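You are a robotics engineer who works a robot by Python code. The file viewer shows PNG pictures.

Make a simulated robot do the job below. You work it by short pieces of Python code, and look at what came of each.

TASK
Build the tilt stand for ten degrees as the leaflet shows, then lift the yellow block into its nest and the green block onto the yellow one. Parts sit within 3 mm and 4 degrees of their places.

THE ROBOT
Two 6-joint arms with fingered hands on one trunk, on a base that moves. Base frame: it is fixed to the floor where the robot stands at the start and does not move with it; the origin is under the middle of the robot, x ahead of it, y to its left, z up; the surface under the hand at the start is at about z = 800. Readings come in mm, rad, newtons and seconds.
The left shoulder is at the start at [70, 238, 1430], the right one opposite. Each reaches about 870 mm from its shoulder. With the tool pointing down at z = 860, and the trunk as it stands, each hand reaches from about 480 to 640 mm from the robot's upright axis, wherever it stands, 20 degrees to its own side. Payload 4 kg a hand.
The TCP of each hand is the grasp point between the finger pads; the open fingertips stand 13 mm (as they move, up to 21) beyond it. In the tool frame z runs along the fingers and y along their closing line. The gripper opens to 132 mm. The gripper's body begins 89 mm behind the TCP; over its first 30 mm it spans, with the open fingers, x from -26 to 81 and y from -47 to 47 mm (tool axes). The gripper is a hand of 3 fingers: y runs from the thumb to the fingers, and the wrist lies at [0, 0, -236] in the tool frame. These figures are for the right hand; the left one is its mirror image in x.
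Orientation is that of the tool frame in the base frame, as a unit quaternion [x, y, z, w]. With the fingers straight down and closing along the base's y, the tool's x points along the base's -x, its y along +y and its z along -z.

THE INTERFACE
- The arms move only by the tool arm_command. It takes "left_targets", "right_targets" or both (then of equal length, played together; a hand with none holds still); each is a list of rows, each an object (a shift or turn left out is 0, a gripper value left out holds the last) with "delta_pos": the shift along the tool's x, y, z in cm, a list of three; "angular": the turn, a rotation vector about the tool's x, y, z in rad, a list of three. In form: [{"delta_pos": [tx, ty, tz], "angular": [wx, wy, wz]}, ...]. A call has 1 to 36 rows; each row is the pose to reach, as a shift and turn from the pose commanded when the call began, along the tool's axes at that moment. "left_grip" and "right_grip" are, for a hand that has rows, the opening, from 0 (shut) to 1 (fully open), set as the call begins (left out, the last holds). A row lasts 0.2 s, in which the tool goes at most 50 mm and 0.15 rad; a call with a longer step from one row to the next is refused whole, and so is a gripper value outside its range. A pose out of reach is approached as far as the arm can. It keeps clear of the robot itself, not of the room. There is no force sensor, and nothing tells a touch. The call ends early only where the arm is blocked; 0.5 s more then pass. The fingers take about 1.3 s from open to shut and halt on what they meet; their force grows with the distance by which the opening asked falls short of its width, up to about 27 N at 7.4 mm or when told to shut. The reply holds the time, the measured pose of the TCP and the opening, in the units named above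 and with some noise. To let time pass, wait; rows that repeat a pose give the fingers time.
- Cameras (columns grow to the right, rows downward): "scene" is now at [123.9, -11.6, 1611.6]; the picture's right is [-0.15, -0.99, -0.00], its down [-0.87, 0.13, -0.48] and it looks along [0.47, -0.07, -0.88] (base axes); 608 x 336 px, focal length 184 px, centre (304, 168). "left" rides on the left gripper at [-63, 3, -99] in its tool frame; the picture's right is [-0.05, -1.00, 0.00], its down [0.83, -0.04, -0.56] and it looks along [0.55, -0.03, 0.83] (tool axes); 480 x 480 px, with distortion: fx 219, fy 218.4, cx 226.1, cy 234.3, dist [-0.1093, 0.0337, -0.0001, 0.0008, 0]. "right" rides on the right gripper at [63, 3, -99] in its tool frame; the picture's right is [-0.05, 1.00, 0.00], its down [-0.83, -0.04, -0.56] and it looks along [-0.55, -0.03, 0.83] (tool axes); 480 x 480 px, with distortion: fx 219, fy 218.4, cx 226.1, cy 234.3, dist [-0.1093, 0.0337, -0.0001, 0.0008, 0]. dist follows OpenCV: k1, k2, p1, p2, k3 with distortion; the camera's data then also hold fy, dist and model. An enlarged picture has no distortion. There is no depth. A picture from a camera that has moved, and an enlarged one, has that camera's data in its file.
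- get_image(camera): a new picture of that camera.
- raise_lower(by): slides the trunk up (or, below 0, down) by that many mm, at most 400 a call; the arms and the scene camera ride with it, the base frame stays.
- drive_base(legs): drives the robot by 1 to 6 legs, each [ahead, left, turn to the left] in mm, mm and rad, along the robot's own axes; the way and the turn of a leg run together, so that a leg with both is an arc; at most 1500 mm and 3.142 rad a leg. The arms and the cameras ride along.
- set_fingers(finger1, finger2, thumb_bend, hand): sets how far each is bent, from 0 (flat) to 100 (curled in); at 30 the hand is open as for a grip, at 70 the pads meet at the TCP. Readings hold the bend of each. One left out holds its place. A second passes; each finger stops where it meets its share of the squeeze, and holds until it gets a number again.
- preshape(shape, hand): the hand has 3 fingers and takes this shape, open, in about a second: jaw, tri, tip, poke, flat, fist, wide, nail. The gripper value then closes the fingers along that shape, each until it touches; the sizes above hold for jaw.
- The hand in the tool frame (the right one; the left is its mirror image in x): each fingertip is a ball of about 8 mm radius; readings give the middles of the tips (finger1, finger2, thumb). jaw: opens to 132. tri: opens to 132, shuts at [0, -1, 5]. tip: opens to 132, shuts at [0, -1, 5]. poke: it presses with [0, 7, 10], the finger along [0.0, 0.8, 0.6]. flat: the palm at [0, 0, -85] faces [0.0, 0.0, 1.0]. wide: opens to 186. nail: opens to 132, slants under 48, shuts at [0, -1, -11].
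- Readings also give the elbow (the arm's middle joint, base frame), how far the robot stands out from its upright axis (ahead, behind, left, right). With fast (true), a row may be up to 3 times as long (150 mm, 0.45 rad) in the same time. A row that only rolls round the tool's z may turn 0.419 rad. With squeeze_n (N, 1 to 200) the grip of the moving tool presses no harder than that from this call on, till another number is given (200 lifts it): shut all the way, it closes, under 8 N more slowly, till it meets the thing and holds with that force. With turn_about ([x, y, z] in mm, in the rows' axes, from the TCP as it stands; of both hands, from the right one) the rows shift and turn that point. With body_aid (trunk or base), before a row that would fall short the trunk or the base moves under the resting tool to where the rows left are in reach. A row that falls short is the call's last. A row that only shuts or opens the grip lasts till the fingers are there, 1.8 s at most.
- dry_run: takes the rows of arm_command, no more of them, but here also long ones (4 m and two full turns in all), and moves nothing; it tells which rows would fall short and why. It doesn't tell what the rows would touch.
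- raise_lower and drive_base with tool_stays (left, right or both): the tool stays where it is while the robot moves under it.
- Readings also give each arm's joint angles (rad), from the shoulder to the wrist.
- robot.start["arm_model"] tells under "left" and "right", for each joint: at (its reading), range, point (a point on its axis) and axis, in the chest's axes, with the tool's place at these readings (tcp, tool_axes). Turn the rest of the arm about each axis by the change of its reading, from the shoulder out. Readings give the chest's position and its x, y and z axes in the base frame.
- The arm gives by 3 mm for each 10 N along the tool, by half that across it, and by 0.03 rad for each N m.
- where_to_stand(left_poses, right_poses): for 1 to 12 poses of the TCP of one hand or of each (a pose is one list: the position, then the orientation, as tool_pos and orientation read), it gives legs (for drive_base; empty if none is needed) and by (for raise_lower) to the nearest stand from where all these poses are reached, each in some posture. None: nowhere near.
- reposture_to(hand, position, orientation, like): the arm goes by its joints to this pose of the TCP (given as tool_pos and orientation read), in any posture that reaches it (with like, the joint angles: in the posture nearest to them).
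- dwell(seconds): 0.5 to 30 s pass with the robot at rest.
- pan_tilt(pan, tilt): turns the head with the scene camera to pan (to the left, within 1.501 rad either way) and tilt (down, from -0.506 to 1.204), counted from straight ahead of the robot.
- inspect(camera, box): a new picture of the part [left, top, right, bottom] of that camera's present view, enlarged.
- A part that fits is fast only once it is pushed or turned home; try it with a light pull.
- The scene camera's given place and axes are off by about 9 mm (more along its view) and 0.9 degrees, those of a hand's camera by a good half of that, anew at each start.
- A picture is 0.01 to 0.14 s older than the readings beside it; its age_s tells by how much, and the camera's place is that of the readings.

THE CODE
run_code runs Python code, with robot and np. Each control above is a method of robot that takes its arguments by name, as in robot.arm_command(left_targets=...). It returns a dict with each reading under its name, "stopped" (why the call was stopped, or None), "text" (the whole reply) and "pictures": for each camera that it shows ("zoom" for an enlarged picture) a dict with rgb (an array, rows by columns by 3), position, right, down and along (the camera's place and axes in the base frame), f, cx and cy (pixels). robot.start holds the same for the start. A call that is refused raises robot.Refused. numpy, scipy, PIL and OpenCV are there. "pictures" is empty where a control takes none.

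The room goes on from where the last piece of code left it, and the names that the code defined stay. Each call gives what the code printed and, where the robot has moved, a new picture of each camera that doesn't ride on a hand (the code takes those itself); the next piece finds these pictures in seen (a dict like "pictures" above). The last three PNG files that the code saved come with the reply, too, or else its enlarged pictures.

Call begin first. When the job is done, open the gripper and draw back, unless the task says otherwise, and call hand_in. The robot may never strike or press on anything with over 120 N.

Request:
begin()

```text
The code runs in /workdir/runs/start0.
time: 0.0
left_tool_pos: [540.1, 289.1, 1031.9]
left_orientation: [0.0, 1.0, 0.0, 0.001]
left_opening: 131.9
left_shape: jaw
left_bend: [30.0, 30.0, 30.0]
left_fingertips: [[-12.0, 74.1, 5.1], [11.9, 73.9, 5.4], [0.0, -75.5, 4.5]]
left_joint angles: [0.468, 0.15, 0.0, 1.548, 0.148, -2.012, 1.567]
left_elbow: [242.6, 286.9, 1161.4]
right_tool_pos: [399.2, -445.8, 1094.8]
right_orientation: [0.0, 1.0, 0.001, -0.001]
right_opening: 131.8
right_shape: jaw
right_bend: [30.0, 30.0, 30.0]
right_fingertips: [[12.4, 74.1, 4.5], [-12.2, 73.8, 5.0], [-0.3, -75.0, 4.7]]
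right_joint angles: [-0.056, 1.211, 0.0, 1.983, 1.216, -1.658, -1.185]
right_elbow: [92.3, -538.8, 1313.5]
trunk travel left (down, up): [-875.0, 65.0]
robot x, y, heading: [2.2, -2.5, 0.002]
stands out: [627.0, 235.0, 373.0, 614.0]
chest position: [3.2, -0.8, 1429.1]
chest axes: [[1.0, 0.0, -0.0023], [0.0, 1.0, 0.0008], [0.0023, -0.0008, 1.0]]
head pan, tilt: [-0.147, 1.072]
at 0 s; pictures: scene
```

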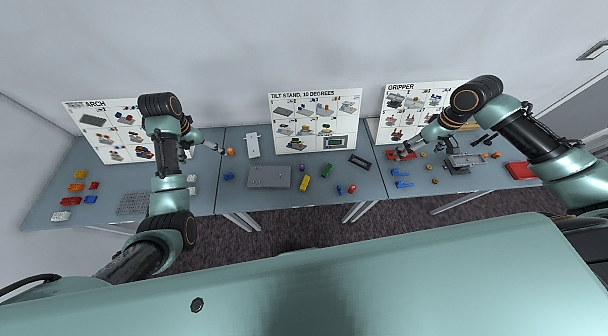

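```python
from PIL import Image
print(robot.start.keys())
r=robot.inspect(camera="scene", box=[262,82,370,160])
Image.fromarray(r['pictures']['zoom']['rgb']).save('leaf.png')
print(r['text'])
r2=robot.inspect(camera="scene", box=[215,125,385,215])
Image.fromarray(r2['pictures']['zoom']['rgb']).save('parts.png')
print({k:v for k,v in r2['pictures']['zoom'].items() if k!='rgb'}, r2['pictures']['zoom']['rgb'].shape)
print(robot.start['arm_model'])
```

```text
dict_keys(['stopped', 'text', 'time', 'left_tool_pos', 'left_orientation', 'left_opening', 'left_shape', 'left_bend', 'left_fingertips', 'left_joint angles', 'left_elbow', 'right_tool_pos', 'right_orientation', 'right_opening', 'right_shape', 'right_bend', 'right_fingertips', 'right_joint angles', 'right_elbow', 'trunk travel left (down, up)', 'robot x, y, heading', 'stands out', 'chest position', 'chest axes', 'head pan, tilt', 'pictures', 'arm_model'])
4.31 times; it has an f, cx and cy of its own
{'position': array([ 123.9,  -11.6, 1611.6]), 'right': array([-1.458e-01, -9.893e-01, -5.000e-04]), 'down': array([-0.8701,  0.1284, -0.4759]), 'along': array([ 0.4709, -0.069 , -0.8795]), 'f': 658.6, 'cx': 318.3, 'cy': 160.8, 'age_s': 0.07} (336, 608, 3)
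{'left': {'at': [0.46792, 0.14992, 0.0, 1.54881, 0.14888, -2.01306, 1.56713], 'range': [[-1.15192, 2.96706], [-0.40143, 2.56563], [0.0, 0.0], [0.03491, 2.51327], [-2.86234, 2.86234], [-2.00713, 2.00713], [-3.00197, 3.00197]], 'point': [[66.8, 169.0, 0.5], [66.8, 238.8, 0.4], [109.8, 253.1, -84.4], [237.0, 286.5, -268.6], [340.8, 291.3, -251.5], [534.1, 292.1, -158.5], [534.5, 292.0, -213.5]], 'axis': [[0.0, -1.0, 0.0008], [0.8915, 0.0004, 0.4531], [0.0, 0.0, 0.0], [0.0677, -0.9889, -0.1324], [-0.9011, -0.0036, -0.4336], [0.0034, -1.0, 0.0013], [-0.0062, 0.0013, 1.0]], 'slides': [False, False, False, False, False, False, False], 'tcp': [535.6, 291.8, -394.9], 'tool_axes': [[-1.0, 0.0002, -0.0062], [0.0002, 1.0, -0.0013], [0.0062, -0.0013, -1.0]]}, 'right': {'at': [-0.05637, 1.21126, 0.0, 1.98252, 1.21719, -1.65894, -1.18525], 'range': [[-1.15192, 2.96706], [-0.40143, 2.56563], [0.0, 0.0], [0.03491, 2.51327], [-2.86234, 2.86234], [-2.00713, 2.00713], [-3.00197, 3.00197]], 'point': [[66.8, -166.7, 0.7], [66.8, -236.5, 0.8], [64.9, -326.5, -32.9], [90.5, -536.6, -113.2], [195.1, -524.5, -114.3], [393.0, -444.1, -94.9], [393.2, -444.2, -149.9]], 'axis': [[0.0, -1.0, 0.0008], [-0.9985, 0.0, 0.0542], [0.0, 0.0, 0.0], [0.0507, -0.3512, 0.9349], [0.9227, 0.3746, 0.0907], [0.376, -0.9266, 0.0019], [0.0033, -0.0007, -1.0]], 'slides': [False, False, False, False, False, False, False], 'tcp': [393.8, -444.3, -331.2], 'tool_axes': [[-1.0, 0.0, -0.0033], [0.0, 1.0, -0.0007], [0.0033, -0.0007, -1.0]]}}
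at 0 s; pictures: leaf.png, parts.png
```

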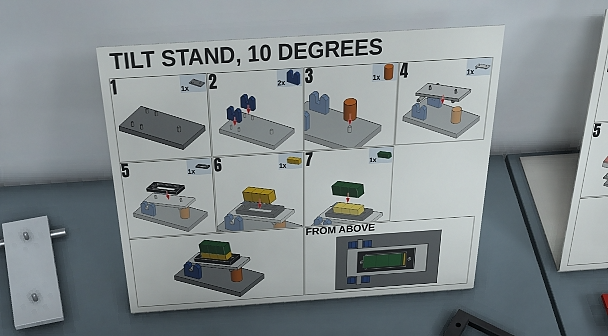

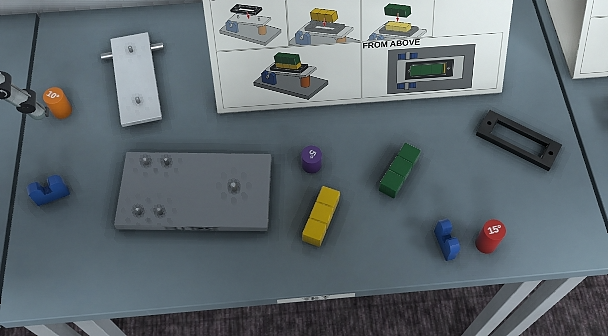

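```python
def zoom(cam, box, name=None):
    r=robot.inspect(camera=cam, box=[float(b) for b in box])
    p=r['pictures']['zoom']
    if name: Image.fromarray(p['rgb']).save(name)
    return p
zoom('scene',[278,92,330,122],'a.png')
zoom('scene',[315,90,367,120],'b.png')
zoom('scene',[278,114,330,144],'c.png')
```

```text
at 0 s; pictures: a.png, b.png, c.png
```

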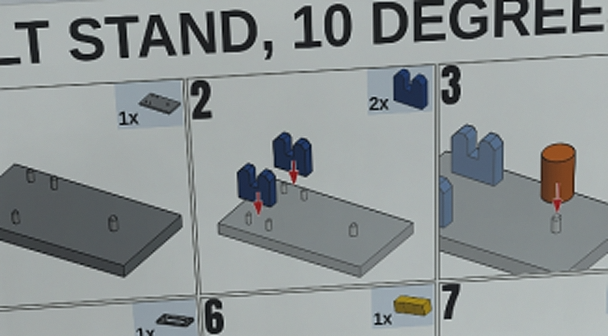

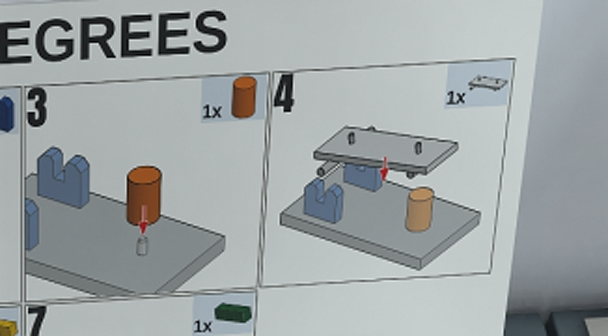

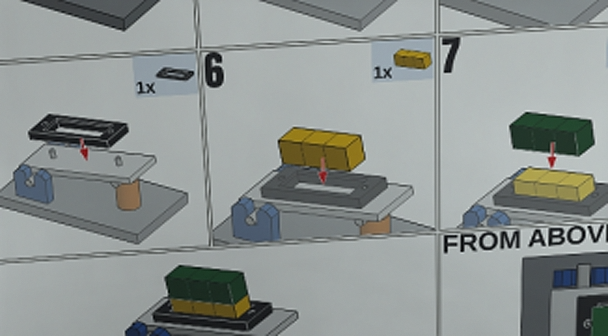

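```python
zoom('scene',[282,130,326,156],'a.png')
zoom('scene',[316,130,360,156],'b.png')
zoom('scene',[215,128,285,168],'c.png')
```

```text
at 0 s; pictures: a.png, b.png, c.png
```

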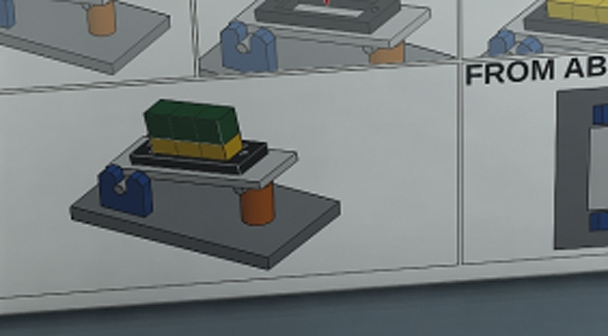

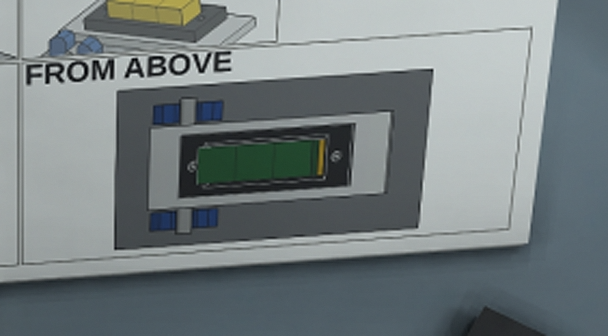

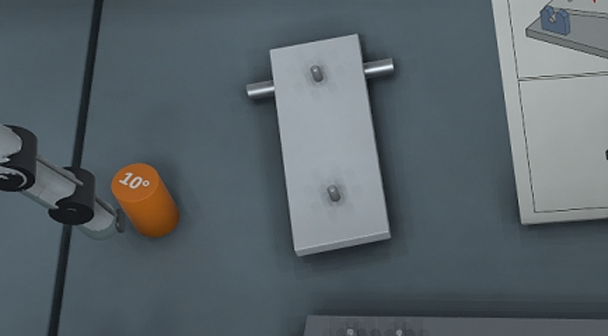

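```python
zoom('scene',[215,158,295,200],'a.png')
zoom('scene',[290,155,345,195],'b.png')
zoom('scene',[325,150,385,202],'c.png')
```

```text
at 0 s; pictures: a.png, b.png, c.png
```

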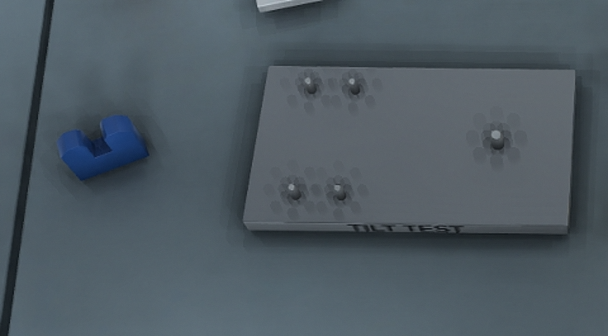

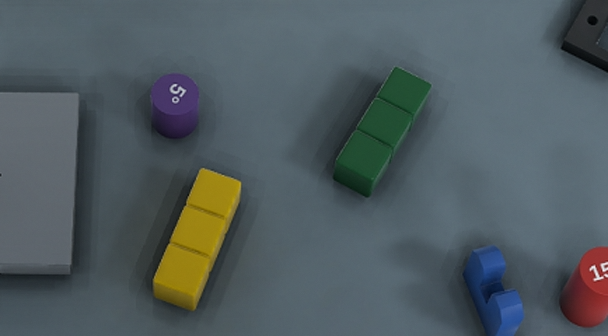

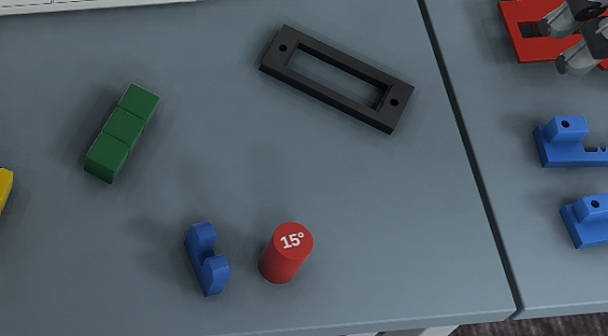

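```python
import cv2
from scipy.spatial.transform import Rotation as Rot
np.set_printoptions(precision=2, suppress=True, linewidth=160)
def ray(p,u,v):
    if p.get('dist') is not None:
        K=np.array([[p['f'],0,p['cx']],[0,p.get('fy',p['f']),p['cy']],[0,0,1.]])
        x,y=cv2.undistortPointsIter(np.array([[[u,v]]],float),K,np.array(p['dist'],float),None,None,(3,100,1e-9))[0,0]
    else:
        x=(u-p['cx'])/p['f']; y=(v-p['cy'])/p['f']
    d=np.array(p['right'])*x+np.array(p['down'])*y+np.array(p['along'])
    return np.array(p['position'],float), d/np.linalg.norm(d)
def hit(p,u,v,z):
    o,d=ray(p,u,v); return o+d*(z-o[2])/d[2]
P=r2['pictures']['zoom']
for n,(u,v,z) in dict(b1=(125,152,812),b2=(271,154,812),b3=(268,227,812),b4=(115,225,812),pinS=(234,188,812),pin1=(146,162,812),pin2=(167,162,812),pin3=(139,212,812),pin4=(160,212,812),
  blueL=(48,192,815),orange=(54,96,850),pl1=(111,38,820),pl2=(149,32,820),pl3=(161,119,820),pl4=(121,125,820),purple=(312,155,830),yel=(322,214,825),green=(401,168,825),blueR=(448,240,820),red=(494,231,860),nest=(518,139,810),
  leafL=(218,113,800),leafR=(503,93,800),edge1=(0,322,800),edge2=(608,275,800)).items():
    print(n,hit(P,u,v,z))
print(robot.start['pictures'].keys())
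for c in ['left','right']:
    r=robot.get_image(camera=c); p=r['pictures'][c]; print({k:v for k,v in p.items() if k!='rgb'})
    Image.fromarray(p['rgb']).save(c+'.png')
```

```text
b1 [605.05 189.58 812.  ]
b2 [572.23 -10.94 812.  ]
b3 [464.14   5.18 812.  ]
b4 [496.25 203.38 812.  ]
pinS [527.33  44.37 812.  ]
pin1 [584.87 161.04 812.  ]
pin2 [580.64 132.38 812.  ]
pin3 [510.41 171.92 812.  ]
pin4 [506.35 144.39 812.  ]
blueL [556.3  291.47 815.  ]
orange [686.56 276.93 850.  ]
pl1 [803.78 207.12 820.  ]
pl2 [807.01 149.68 820.  ]
pl3 [646.81 136.75 820.  ]
pl4 [645.04 192.81 820.  ]
purple [552.48 -65.77 830.  ]
yel [466.49 -66.6  825.  ]
green [ 517.82 -182.14  825.  ]
blueR [ 409.13 -221.48  820.  ]
red [ 397.97 -269.5   860.  ]
nest [ 546.54 -357.91  810.  ]
leafL [658.24  57.89 800.  ]
leafR [ 631.57 -363.01  800.  ]
edge1 [391.57 347.48 800.  ]
edge2 [ 339.73 -418.06  800.  ]
dict_keys(['scene', 'right', 'left'])
{'position': array([ 602.8,  293. , 1131.5]), 'right': array([ 0.05, -1.  ,  0.  ]), 'down': array([-0.83, -0.04,  0.55]), 'along': array([-0.55, -0.03, -0.83]), 'f': 219.0, 'cx': 226.1, 'cy': 234.3, 'fy': 218.4, 'dist': array([-0.11,  0.03, -0.  ,  0.  ,  0.  ]), 'model': 'radial', 'age_s': 0.069}
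{'position': array([ 335.7, -444. , 1194.5]), 'right': array([ 0.05,  1.  , -0.  ]), 'down': array([ 0.83, -0.04,  0.55]), 'along': array([ 0.55, -0.03, -0.83]), 'f': 219.0, 'cx': 226.1, 'cy': 234.3, 'fy': 218.4, 'dist': array([-0.11,  0.03, -0.  ,  0.  ,  0.  ]), 'model': 'radial', 'age_s': 0.072}
at 0 s; pictures: left.png, right.png
```

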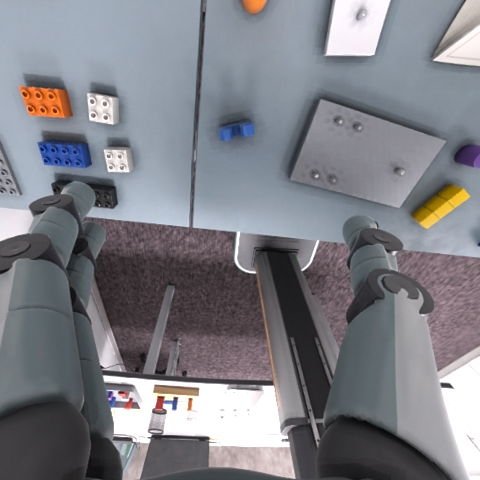

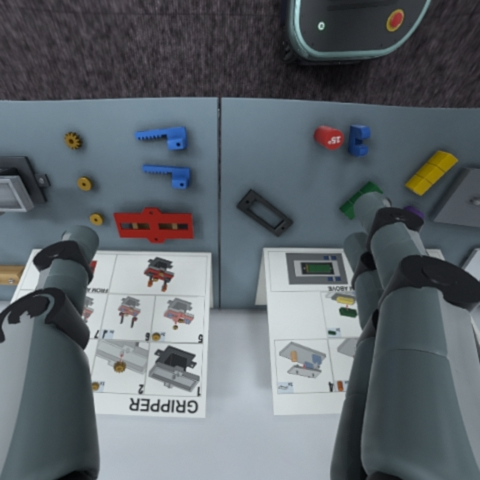

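```python
import datetime, time
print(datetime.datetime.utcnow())
r=robot.get_image(camera='left'); print(r.keys()); print(r['text'])
L=[]
for i in range(6):
    r=robot.dwell(seconds=0.5)
    L.append(list(r['left_tool_pos'])+list(np.array(r['left_orientation'])*1000)+list(r['robot x, y, heading']))
print(np.array(L))
print(r['text'])
r=robot.dry_run(left_targets=[{"delta_pos":[0,-15,10],"angular":[0,0,0]}]); print(r['text'])
r=robot.dry_run(left_targets=[{"delta_pos":[-19,-12,20],"angular":[0,0,0]}]); print(r['text'])
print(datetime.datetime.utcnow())
```

```text
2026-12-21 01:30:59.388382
dict_keys(['stopped', 'text', 'taken', 'pictures'])
taken
[[ 540.3  289.4 1032.1    0.  1000.     1.     0.     2.2   -2.5    0. ]
 [ 540.4  289.4 1032.2    0.  1000.     1.     0.     2.2   -2.5    0. ]
 [ 540.4  289.4 1032.1    0.  1000.     1.     0.     2.2   -2.5    0. ]
 [ 540.4  289.4 1032.1    0.  1000.     1.     0.     2.2   -2.5    0. ]
 [ 540.4  289.4 1032.1    0.  1000.     1.     0.     2.2   -2.5    0. ]
 [ 540.4  289.4 1032.1    0.  1000.     1.     0.     2.2   -2.5    0. ]]
time: 3.1
left_tool_pos: [540.4, 289.4, 1032.1]
left_orientation: [0.0, 1.0, 0.001, 0.0]
left_opening: 131.9
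left_shape: jaw
left_bend: [30.0, 30.0, 30.0]
left_fingertips: [[-12.0, 74.1, 5.1], [11.9, 73.9, 5.4], [0.0, -75.5, 4.5]]
left_joint angles: [0.469, 0.15, 0.0, 1.546, 0.148, -2.014, 1.566]
left_elbow: [242.6, 286.9, 1161.4]
right_tool_pos: [399.0, -446.1, 1094.4]
right_orientation: [0.0, 1.0, 0.001, -0.001]
right_opening: 131.8
right_shape: jaw
right_bend: [30.0, 30.0, 30.0]
right_fingertips: [[12.4, 74.1, 4.5], [-12.2, 73.8, 5.0], [-0.3, -75.0, 4.7]]
right_joint angles: [-0.058, 1.211, 0.0, 1.981, 1.218, -1.658, -1.187]
right_elbow: [92.8, -537.9, 1313.9]
trunk travel left (down, up): [-875.0, 65.0]
robot x, y, heading: [2.2, -2.5, 0.002]
stands out: [628.0, 235.0, 374.0, 614.0]
chest position: [3.2, -0.8, 1429.1]
chest axes: [[1.0, 0.0, -0.0023], [0.0, 1.0, 0.0008], [0.0023, -0.0008, 1.0]]
head pan, tilt: [-0.147, 1.072]
left hand would fall short: row 1 (row 1: the arm would meet the robot's body; short by 17.0 mm and 0.0 rad; no clear posture reaches the last pose from here; it does with the base 0.0 mm ahead and -100.0 to the left; it does with the tool turned by [-0.262, 0.0, 0.0] rad about the base axes; with body_aid the robot looks for a place from which the rows are in reach)
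left fingertips at the last pose, as now bent (base frame): [[551.0, 215.0, 928.0], [527.0, 215.0, 928.0], [539.0, 66.0, 929.0]]
left hand would fall short: row 1 (row 1: the arm is stretched; short by 131.0 mm and 0.0 rad; no clear posture reaches the last pose from here; it does with the base 71.0 mm ahead and -71.0 to the left and the trunk moved by -300.0; with body_aid the robot looks for a place from which the rows are in reach)
left fingertips at the last pose, as now bent (base frame): [[742.0, 245.0, 828.0], [718.0, 245.0, 828.0], [730.0, 96.0, 829.0]]
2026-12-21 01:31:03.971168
at 3 s; pictures: scene
```

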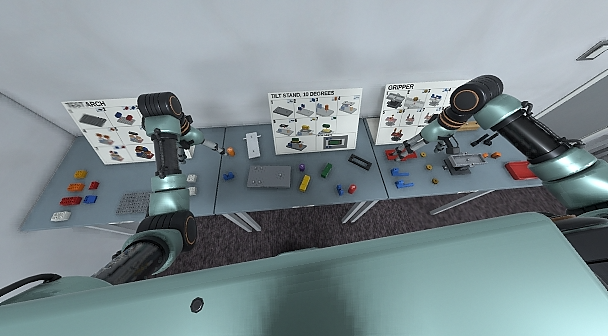

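```python
from scipy.optimize import least_squares
AM=robot.start['arm_model']
def fk(hand,q):
    m=AM[hand]; R=np.eye(3); t=np.zeros(3); pts=[]
    for i in range(7):
        a=np.array(m['axis'][i]); p=np.array(m['point'][i])
        pts.append(R@p+t)
        if np.linalg.norm(a)<0.5: continue
        Ri=Rot.from_rotvec(a/np.linalg.norm(a)*(q[i]-m['at'][i])).as_matrix()
        t=R@(p-Ri@p)+t; R=R@Ri
    return R@np.array(m['tcp'])+t, R@np.array(m['tool_axes']).T, pts
def Rdown(yaw,tilt=0.0):
    # yaw (deg) about base z from the start orientation; tilt (deg) about the tool's y
    R0=np.array([[-1,0,0],[0,1,0],[0,0,-1.]])
    return Rot.from_euler('z',yaw,degrees=True).as_matrix()@R0@Rot.from_euler('y',tilt,degrees=True).as_matrix()
def ik(hand,pc,Rc,q0=None):
    m=AM[hand]; idx=[0,1,3,4,5,6]
    q0=np.array(m['at'] if q0 is None else q0,float)
    def f(x):
        q=np.zeros(7); q[idx]=x; p,R,_=fk(hand,q)
        return np.r_[p-pc,200*Rot.from_matrix(R@Rc.T).as_rotvec()]
    s=least_squares(f,q0[idx]); q=np.zeros(7); q[idx]=s.x
    return q,np.linalg.norm(s.fun),fk(hand,q)[2][3]
for dz in [0,-100,-200]:
  print('trunk',dz)
  for x in [400,480,560,640]:
    s=''
    for y in [100,170,240,320,400]:
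        q,e,el=ik('left',np.array([x,y,830-1430-dz]),Rdown(0))
        s+=f' | ({x},{y}) e{e:3.0f} q2 {q[1]:5.2f} q4 {q[3]:4.2f} q6 {q[5]:5.2f}'
    print(s)
def quat(R): return list(Rot.from_matrix(R).as_quat())
def P7(p,R): return [float(v) for v in list(p)+quat(R)]
r=robot.where_to_stand(left_poses=[P7([556,291,820],Rdown(-70)),P7([686,277,830],Rdown(0)),P7([725,170,815],Rdown(0)),P7([585,147,830],Rdown(-98)),P7([510,158,830],Rdown(-98)),P7([527,44,850],Rdown(-98)),P7([535,100,950],Rdown(-98))]); print(r['text'])
```

```text
trunk 0
 | (400,100) e  0 q2 -0.37 q4 1.47 q6 -1.45 | (400,170) e  0 q2 -0.19 q4 1.54 q6 -1.51 | (400,240) e  0 q2  0.00 q4 1.56 q6 -1.53 | (400,320) e  0 q2  0.23 q4 1.53 q6 -1.50 | (400,400) e  0 q2  0.42 q4 1.43 q6 -1.43
 | (480,100) e  0 q2 -0.29 q4 1.14 q6 -1.42 | (480,170) e  0 q2 -0.15 q4 1.22 q6 -1.46 | (480,240) e  0 q2  0.00 q4 1.25 q6 -1.48 | (480,320) e  0 q2  0.18 q4 1.21 q6 -1.46 | (480,400) e  0 q2  0.34 q4 1.10 q6 -1.40
 | (560,100) e  0 q2 -0.23 q4 0.55 q6 -1.22 | (560,170) e  0 q2 -0.12 q4 0.71 q6 -1.30 | (560,240) e  0 q2  0.00 q4 0.76 q6 -1.32 | (560,320) e  0 q2  0.14 q4 0.70 q6 -1.29 | (560,400) e  0 q2  0.26 q4 0.44 q6 -1.17
 | (640,100) e 39 q2 -0.20 q4 0.19 q6 -0.95 | (640,170) e 32 q2 -0.10 q4 0.19 q6 -0.97 | (640,240) e 29 q2  0.00 q4 0.19 q6 -0.98 | (640,320) e 33 q2  0.12 q4 0.19 q6 -0.97 | (640,400) e 43 q2  0.23 q4 0.19 q6 -0.94
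trunk -100
 | (400,100) e  0 q2 -0.51 q4 1.78 q6 -1.71 | (400,170) e  0 q2 -0.26 q4 1.85 q6 -1.81 | (400,240) e  0 q2  0.01 q4 1.87 q6 -1.85 | (400,320) e  0 q2  0.31 q4 1.84 q6 -1.79 | (400,400) e  0 q2  0.58 q4 1.75 q6 -1.67
 | (480,100) e  0 q2 -0.38 q4 1.48 q6 -1.72 | (480,170) e  0 q2 -0.19 q4 1.56 q6 -1.78 | (480,240) e  0 q2  0.00 q4 1.58 q6 -1.80 | (480,320) e  0 q2  0.23 q4 1.55 q6 -1.77 | (480,400) e  0 q2  0.43 q4 1.45 q6 -1.70
 | (560,100) e  0 q2 -0.28 q4 1.08 q6 -1.62 | (560,170) e  0 q2 -0.15 q4 1.17 q6 -1.67 | (560,240) e  0 q2  0.00 q4 1.20 q6 -1.68 | (560,320) e  0 q2  0.17 q4 1.16 q6 -1.66 | (560,400) e  0 q2  0.32 q4 1.04 q6 -1.60
 | (640,100) e  5 q2 -0.22 q4 0.19 q6 -1.22 | (640,170) e  0 q2 -0.11 q4 0.41 q6 -1.35 | (640,240) e  0 q2  0.00 q4 0.50 q6 -1.39 | (640,320) e  0 q2  0.13 q4 0.37 q6 -1.33 | (640,400) e  9 q2  0.25 q4 0.19 q6 -1.21
trunk -200
 | (400,100) e  0 q2 -0.68 q4 1.99 q6 -1.91 | (400,170) e  0 q2 -0.36 q4 2.06 q6 -2.09 | (400,240) e  0 q2  0.01 q4 2.09 q6 -2.17 | (400,320) e  0 q2  0.42 q4 2.05 q6 -2.07 | (400,400) e  0 q2  0.78 q4 1.96 q6 -1.84
 | (480,100) e  0 q2 -0.46 q4 1.70 q6 -1.98 | (480,170) e  0 q2 -0.24 q4 1.77 q6 -2.06 | (480,240) e  0 q2  0.00 q4 1.79 q6 -2.10 | (480,320) e  0 q2  0.28 q4 1.76 q6 -2.05 | (480,400) e  0 q2  0.53 q4 1.66 q6 -1.95
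 | (560,100) e  0 q2 -0.33 q4 1.33 q6 -1.90 | (560,170) e  0 q2 -0.17 q4 1.40 q6 -1.95 | (560,240) e  0 q2  0.00 q4 1.43 q6 -1.97 | (560,320) e  0 q2  0.20 q4 1.39 q6 -1.95 | (560,400) e  0 q2  0.38 q4 1.29 q6 -1.88
 | (640,100) e  0 q2 -0.25 q4 0.77 q6 -1.68 | (640,170) e  0 q2 -0.13 q4 0.89 q6 -1.74 | (640,240) e  0 q2  0.00 q4 0.92 q6 -1.76 | (640,320) e  0 q2  0.15 q4 0.87 q6 -1.73 | (640,400) e  0 q2  0.28 q4 0.70 q6 -1.65
legs: [[225.0, -75.0, 0.0], [0.0, 0.0, -0.524]]
by: 0.0
at 3 s; pictures: scene
```

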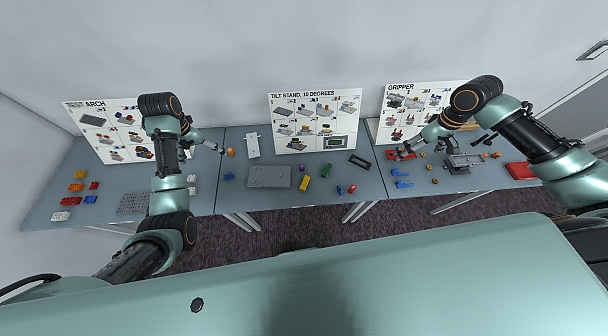

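```python
def tri(obs):
    A=np.zeros((3,3)); b=np.zeros(3); rs=[]
    for p,u,v in obs:
        o,d=ray(p,u,v); M=np.eye(3)-np.outer(d,d); A+=M; b+=M@o; rs.append((o,M))
    X=np.linalg.solve(A,b)
    return X,[round(float(np.linalg.norm(M@(X-o))),2) for o,M in rs]
pr=robot.get_image(camera='right')['pictures']['right']
pl=zoom('scene',[262,82,370,160])
print('leaflet top right',tri([(pr,275,415),(pl,506,25)]))
print('leaflet bottom right',tri([(pr,264,249),(pl,467,287)]))
ST={'r':robot.dwell(seconds=0.5)}
def upd(r):
    ST['r']=r
    if r.get('stopped'): print('STOPPED:',r['stopped'])
    return r
def pose(h):
    r=ST['r']; return np.array(r[h+'_tool_pos'],float), Rot.from_quat(r[h+'_orientation']).as_matrix()
def rows_to(h,pos,R,step=25,rstep=0.1,nmin=1):
    p0,R0=pose(h)
    d=R0.T@(np.array(pos,float)-p0); w=Rot.from_matrix(R0.T@R).as_rotvec()
    n=max(nmin,int(np.ceil(np.linalg.norm(d)/step)),int(np.ceil(np.linalg.norm(w)/rstep)))
    return d,w,n
def mk(d,w,n):
    return [{"delta_pos":[float(v) for v in d*(i+1)/n/10],"angular":[float(v) for v in w*(i+1)/n]} for i in range(n)]
def check(h,pos,R):
    d,w,n=rows_to(h,pos,R,40,0.14); n=min(n,36)
    t=robot.dry_run(**{h+'_targets':mk(d,w,n)})['text']
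    return ('fall short' not in t), t
def goto(h,pos,R=None,step=25,rstep=0.1,fix=1,chk=True,**kw):
    if R is None: R=pose(h)[1]
    if chk:
        ok,t=check(h,pos,R)
        if not ok: raise RuntimeError(t)
    d,w,n=rows_to(h,pos,R,step,rstep); n=min(n,36)
    r=upd(robot.arm_command(**{h+'_targets':mk(d,w,n)},**kw))
    if r['stopped']: raise RuntimeError(r['text'])
    for i in range(fix):
        d,w,n=rows_to(h,pos,R,step,rstep)
        if np.linalg.norm(d)<0.35 and np.linalg.norm(w)<0.003: break
        r=upd(robot.arm_command(**{h+'_targets':mk(d,w,n)}))
    return r
def rel(h,dw,step=10,**kw):
    # pure shift, given in base axes, relative to the commanded pose
    p0,R0=pose(h); d=R0.T@np.array(dw,float); n=max(1,int(np.ceil(np.linalg.norm(d)/step)))
    return upd(robot.arm_command(**{h+'_targets':mk(d,np.zeros(3),n)},**kw))
def show(h):
    p,R=pose(h); r=ST['r']
    e=Rot.from_matrix(R@Rdown(0).T).as_euler('xyz',degrees=True)
    print(h,p,'rot xyz',e,'open',r[h+'_opening'],'q',r[h+'_joint angles'],'chest',r['chest position'])
upd(robot.drive_base(legs=[[70,-130,0]])); print(ST['r']['text'])
```

```text
leaflet top right (array([ 784.11, -379.06, 1068.62]), [10.06, 10.06])
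leaflet bottom right (array([ 659.4 , -368.74,  770.32]), [4.38, 4.38])
time: 5.6
left_tool_pos: [609.4, 154.9, 1033.0]
left_orientation: [0.0, 1.0, 0.001, 0.0]
left_opening: 131.9
left_shape: jaw
left_bend: [30.0, 30.0, 30.0]
left_fingertips: [[-12.0, 74.1, 5.1], [11.9, 73.9, 5.4], [0.0, -75.5, 4.5]]
left_joint angles: [0.469, 0.148, 0.0, 1.548, 0.147, -2.014, 1.567]
left_elbow: [311.8, 149.8, 1160.8]
right_tool_pos: [468.1, -580.0, 1095.1]
right_orientation: [0.001, 1.0, 0.001, -0.001]
right_opening: 131.8
right_shape: jaw
right_bend: [30.0, 30.0, 30.0]
right_fingertips: [[12.4, 74.1, 4.5], [-12.2, 73.8, 5.0], [-0.3, -75.0, 4.7]]
right_joint angles: [-0.056, 1.213, 0.0, 1.983, 1.22, -1.66, -1.185]
right_elbow: [160.6, -672.3, 1316.5]
trunk travel left (down, up): [-875.0, 65.0]
robot x, y, heading: [69.1, -134.8, 0.001]
stands out: [628.0, 268.0, 373.0, 614.0]
chest position: [72.8, -136.7, 1429.3]
chest axes: [[1.0, -0.0014, -0.0027], [0.0014, 1.0, 0.0014], [0.0027, -0.0014, 1.0]]
head pan, tilt: [-0.147, 1.072]
at 6 s; pictures: scene, 028_zoom.png
```

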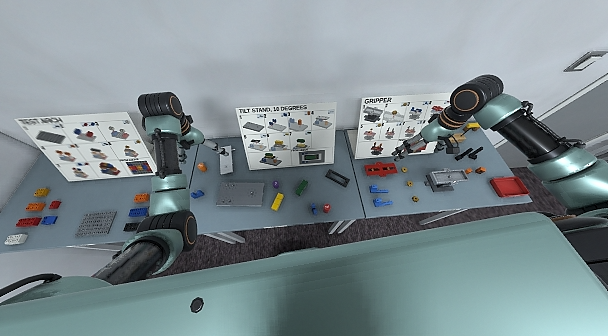

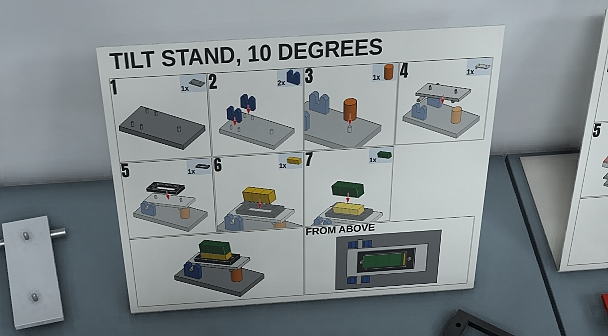

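```python
goto('left',[560,110,960],Rdown(0)); show('left')
def cam(c,name=None):
    p=robot.get_image(camera=c)['pictures'][c]
    if name: Image.fromarray(p['rgb']).save(name)
    return p
p=cam('left','a.png')
def meta(p): return {k:(np.round(v,4).tolist() if k not in('model',) else v) for k,v in p.items() if k!='rgb'}
print(meta(p))
for b in [[0,0,480,480],[120,20,280,180],[160,160,320,320]]:
    z=zoom('left',b); print(meta(z),z['rgb'].shape)
z=zoom('left',[120,20,360,260],'b.png')
```

```text
left [559.9 109.1 960.7] rot xyz [0.11 0.   0.  ] open 131.9 q [0.253, 0.021, 0.0, 1.642, 0.023, -1.892, 1.573] chest [72.5, -135.2, 1428.8]
{'position': [621.7, 112.7, 1059.8], 'right': [0.0496, -0.9987, -0.0004], 'down': [-0.8313, -0.0414, 0.5543], 'along': [-0.5537, -0.0272, -0.8323], 'f': 219.0, 'cx': 226.1, 'cy': 234.3, 'fy': 218.4, 'dist': [-0.1093, 0.0337, -0.0001, 0.0008, 0.0], 'model': 'radial', 'age_s': 0.071}
{'position': [621.7, 112.7, 1059.8], 'right': [0.0496, -0.9987, -0.0004], 'down': [-0.8313, -0.0414, 0.5543], 'along': [-0.5537, -0.0272, -0.8323], 'f': 199.3, 'cx': 226.3, 'cy': 233.9, 'age_s': 0.071} (480, 480, 3)
{'position': [621.7, 112.7, 1059.8], 'right': [0.0496, -0.9987, -0.0004], 'down': [-0.8313, -0.0414, 0.5543], 'along': [-0.5537, -0.0272, -0.8323], 'f': 581.4, 'cx': 317.1, 'cy': 625.7, 'age_s': 0.071} (480, 480, 3)
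{'position': [621.7, 112.7, 1059.8], 'right': [0.0496, -0.9987, -0.0004], 'down': [-0.8313, -0.0414, 0.5543], 'along': [-0.5537, -0.0272, -0.8323], 'f': 633.6, 'cx': 197.5, 'cy': 222.3, 'age_s': 0.071} (480, 480, 3)
at 8 s; pictures: scene, a.png, b.png
```

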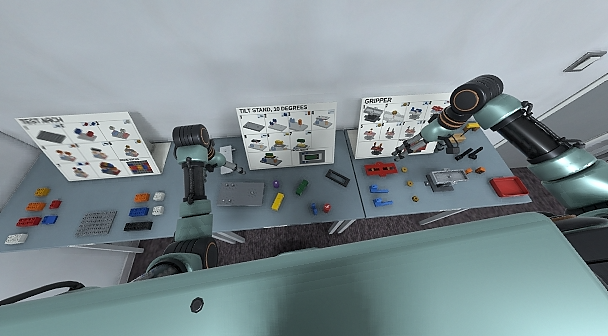

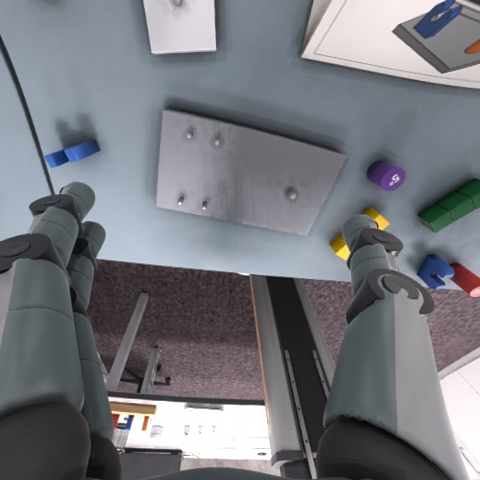

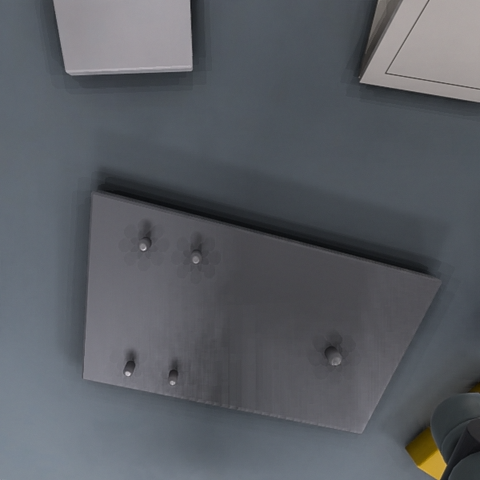

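```python
import os, pickle
def hires(c,box,tile=120,F=None):
    x0,y0,x1,y1=box; W,H=(608,336) if c=='scene' else (480,480)
    tw=tile; th=tile*H/W
    nx=max(1,int(np.ceil((x1-x0-tw)/(tw*0.85)))+1); ny=max(1,int(np.ceil((y1-y0-th)/(th*0.85)))+1)
    T=[]
    for yy in (np.linspace(y0,y1-th,ny) if ny>1 else [min(max((y0+y1-th)/2,0),H-th)]):
        for xx in (np.linspace(x0,x1-tw,nx) if nx>1 else [min(max((x0+x1-tw)/2,0),W-tw)]):
            T.append(robot.inspect(camera=c,box=[float(xx),float(yy),float(xx+tw),float(yy+th)])['pictures']['zoom'])
    if F is None: F=(184 if c=='scene' else 210)*W/tw
    lo=np.min([[(0-t['cx'])/t['f'],(0-t['cy'])/t['f']] for t in T],0); hi=np.max([[(W-1-t['cx'])/t['f'],(H-1-t['cy'])/t['f']] for t in T],0)
    cx,cy=-lo*F; w,h=((hi-lo)*F).astype(int)+1
    acc=np.zeros((h,w,3),np.float32); ws=np.zeros((h,w),np.float32)
    wy=np.minimum(np.arange(H),np.arange(H)[::-1])+0.5; wx=np.minimum(np.arange(W),np.arange(W)[::-1])+0.5
    wt=(np.minimum(np.outer(wy,np.ones(W)),np.outer(np.ones(H),wx))).astype(np.float32)**2
    for t in T:
        s=F/t['f']; M=np.array([[s,0,cx-s*t['cx']],[0,s,cy-s*t['cy']]])
        ww=cv2.warpAffine(wt,M,(w,h)); im=cv2.warpAffine(t['rgb'].astype(np.float32),M,(w,h),flags=cv2.INTER_CUBIC,borderMode=cv2.BORDER_REPLICATE)
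        acc+=im*ww[...,None]; ws+=ww
    p={k:np.array(T[0][k],float) for k in('position','right','down','along')}
    p.update(rgb=np.clip(acc/np.maximum(ws,1e-6)[...,None],0,255).astype(np.uint8),f=F,cx=cx,cy=cy,cam=c)
    if c!='scene': p['tool']=pose(c)
    return p
def save(im,name,maxw=1400,gain=1.0):
    if isinstance(im,dict): im=im['rgb']
    if gain!=1: im=np.clip(255*(im/255.)**(1/gain),0,255).astype(np.uint8)
    I=Image.fromarray(im)
    if max(I.size)>maxw: s=maxw/max(I.size); I=I.resize((int(I.size[0]*s),int(I.size[1]*s)),Image.LANCZOS)
    I.save(name)
VL=[]
t=time.time()
VL.append(hires('left',[20,0,460,280])); print(time.time()-t, VL[-1]['rgb'].shape)
save(VL[-1],'a.png')
goto('left',[535,100,940],Rdown(-98)); show('left')
VL.append(hires('left',[20,0,460,280])); save(VL[-1],'b.png')
```

```text
16.945271730422974 (1194, 1854, 3)
left [536.5  97.9 940.5] rot xyz [  0.1   -0.24 -97.87] open 131.9 q [0.166, -0.007, 0.0, 1.686, -0.002, -1.848, -0.138] chest [72.3, -135.3, 1428.8]
at 13 s; pictures: scene, a.png, b.png
```

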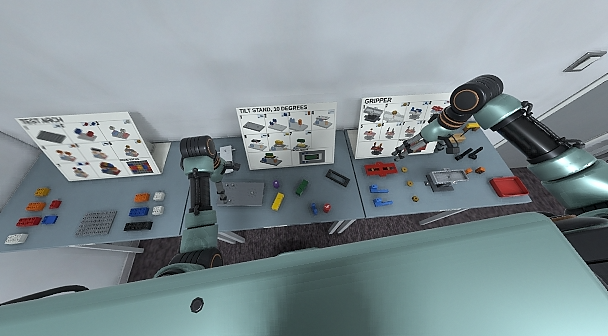

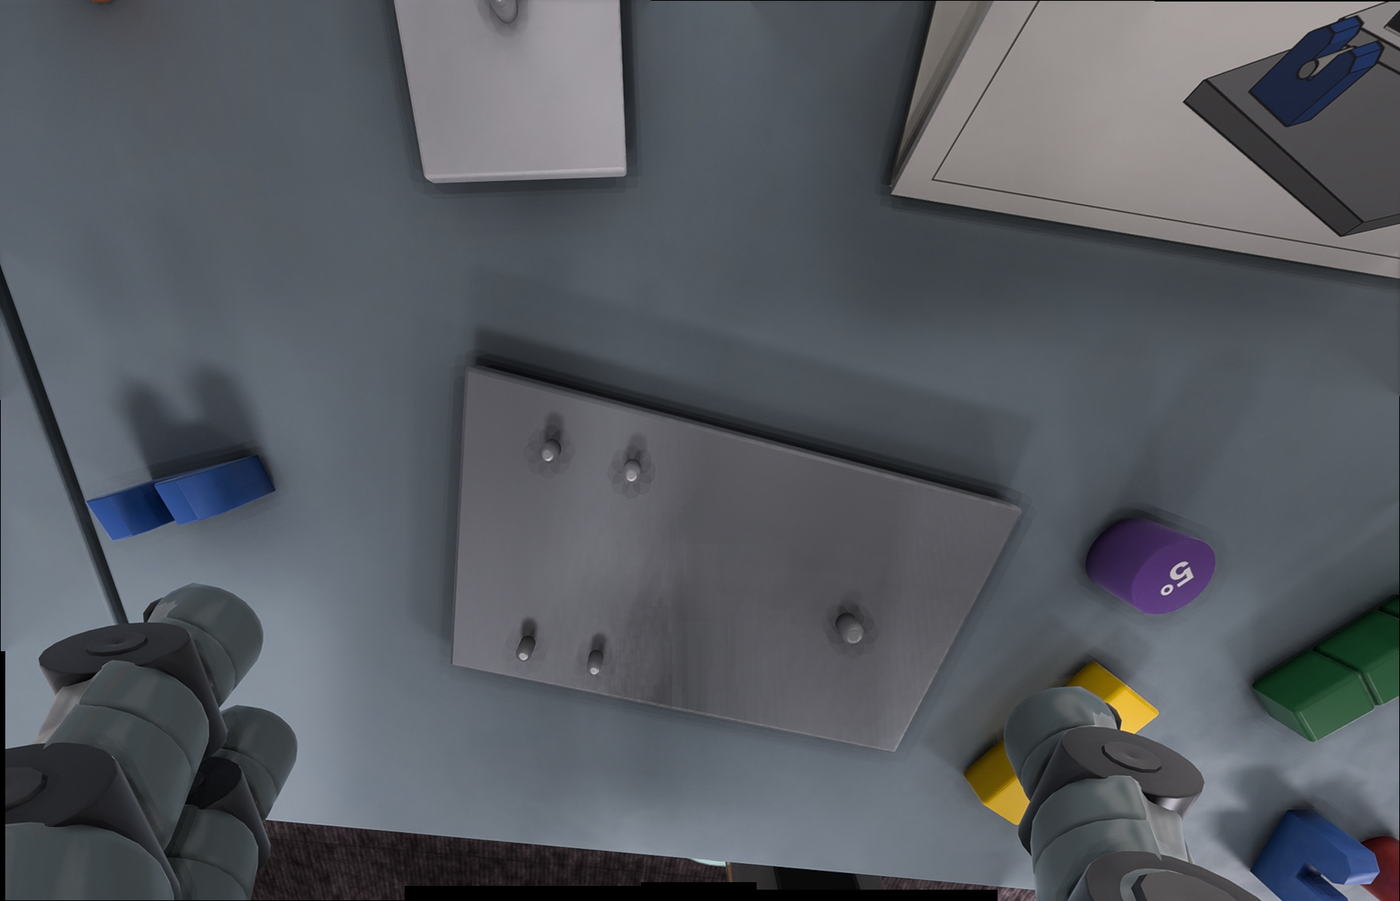

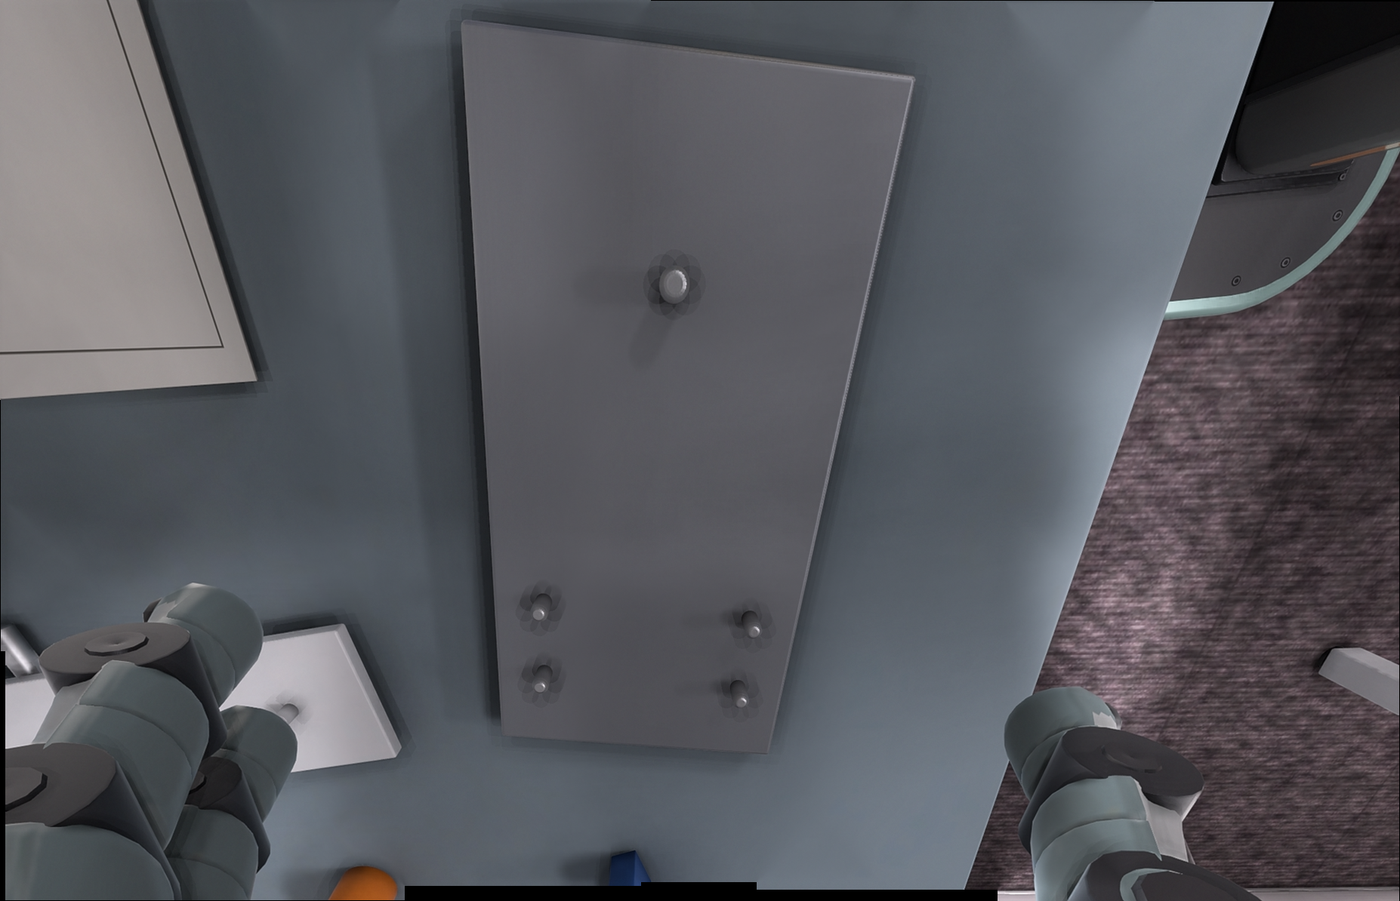

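```python
def view(h,pos,R,L,box=[20,0,460,280],name=None,tile=120):
    goto(h,pos,R,fix=0); show(h); upd(robot.dwell(seconds=0.5)); show(h)
    L.append(hires(h,box,tile))
    if name: save(L[-1],name)
view('left',[530,130,950],Rdown(-180),VL,name='a.png')
view('left',[520,150,900],Rdown(-135),VL,name='b.png')
view('left',[550,130,900],Rdown(-45),VL,name='c.png')
```

```text
left [529.2 131.5 949.1] rot xyz [ -0.23  -0.23 179.66] open 131.9 q [0.157, 0.094, 0.0, 1.724, 0.093, -1.885, -1.562] chest [72.3, -135.0, 1428.8]
left [529.2 131.3 949.2] rot xyz [ -0.23  -0.34 179.89] open 131.9 q [0.157, 0.093, 0.0, 1.724, 0.093, -1.885, -1.56] chest [72.3, -135.0, 1428.8]
left [521.4 150.  901.5] rot xyz [  -0.06    0.15 -134.97] open 131.9 q [0.105, 0.143, 0.0, 1.627, 0.145, -1.728, -0.775] chest [72.3, -134.8, 1428.8]
left [521.3 150.5 901. ] rot xyz [  -0.06    0.15 -135.08] open 131.9 q [0.105, 0.143, 0.0, 1.623, 0.145, -1.726, -0.778] chest [72.2, -134.9, 1428.8]
left [548.9 128.7 899.3] rot xyz [  0.11   0.04 -44.92] open 131.9 q [0.197, 0.075, 0.0, 1.515, 0.075, -1.709, 0.784] chest [72.4, -135.1, 1428.8]
left [548.6 128.8 899.3] rot xyz [  0.     0.   -45.03] open 131.9 q [0.195, 0.075, 0.0, 1.515, 0.075, -1.709, 0.782] chest [72.3, -135.1, 1428.8]
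at 23 s; pictures: scene, a.png, b.png, c.png
```

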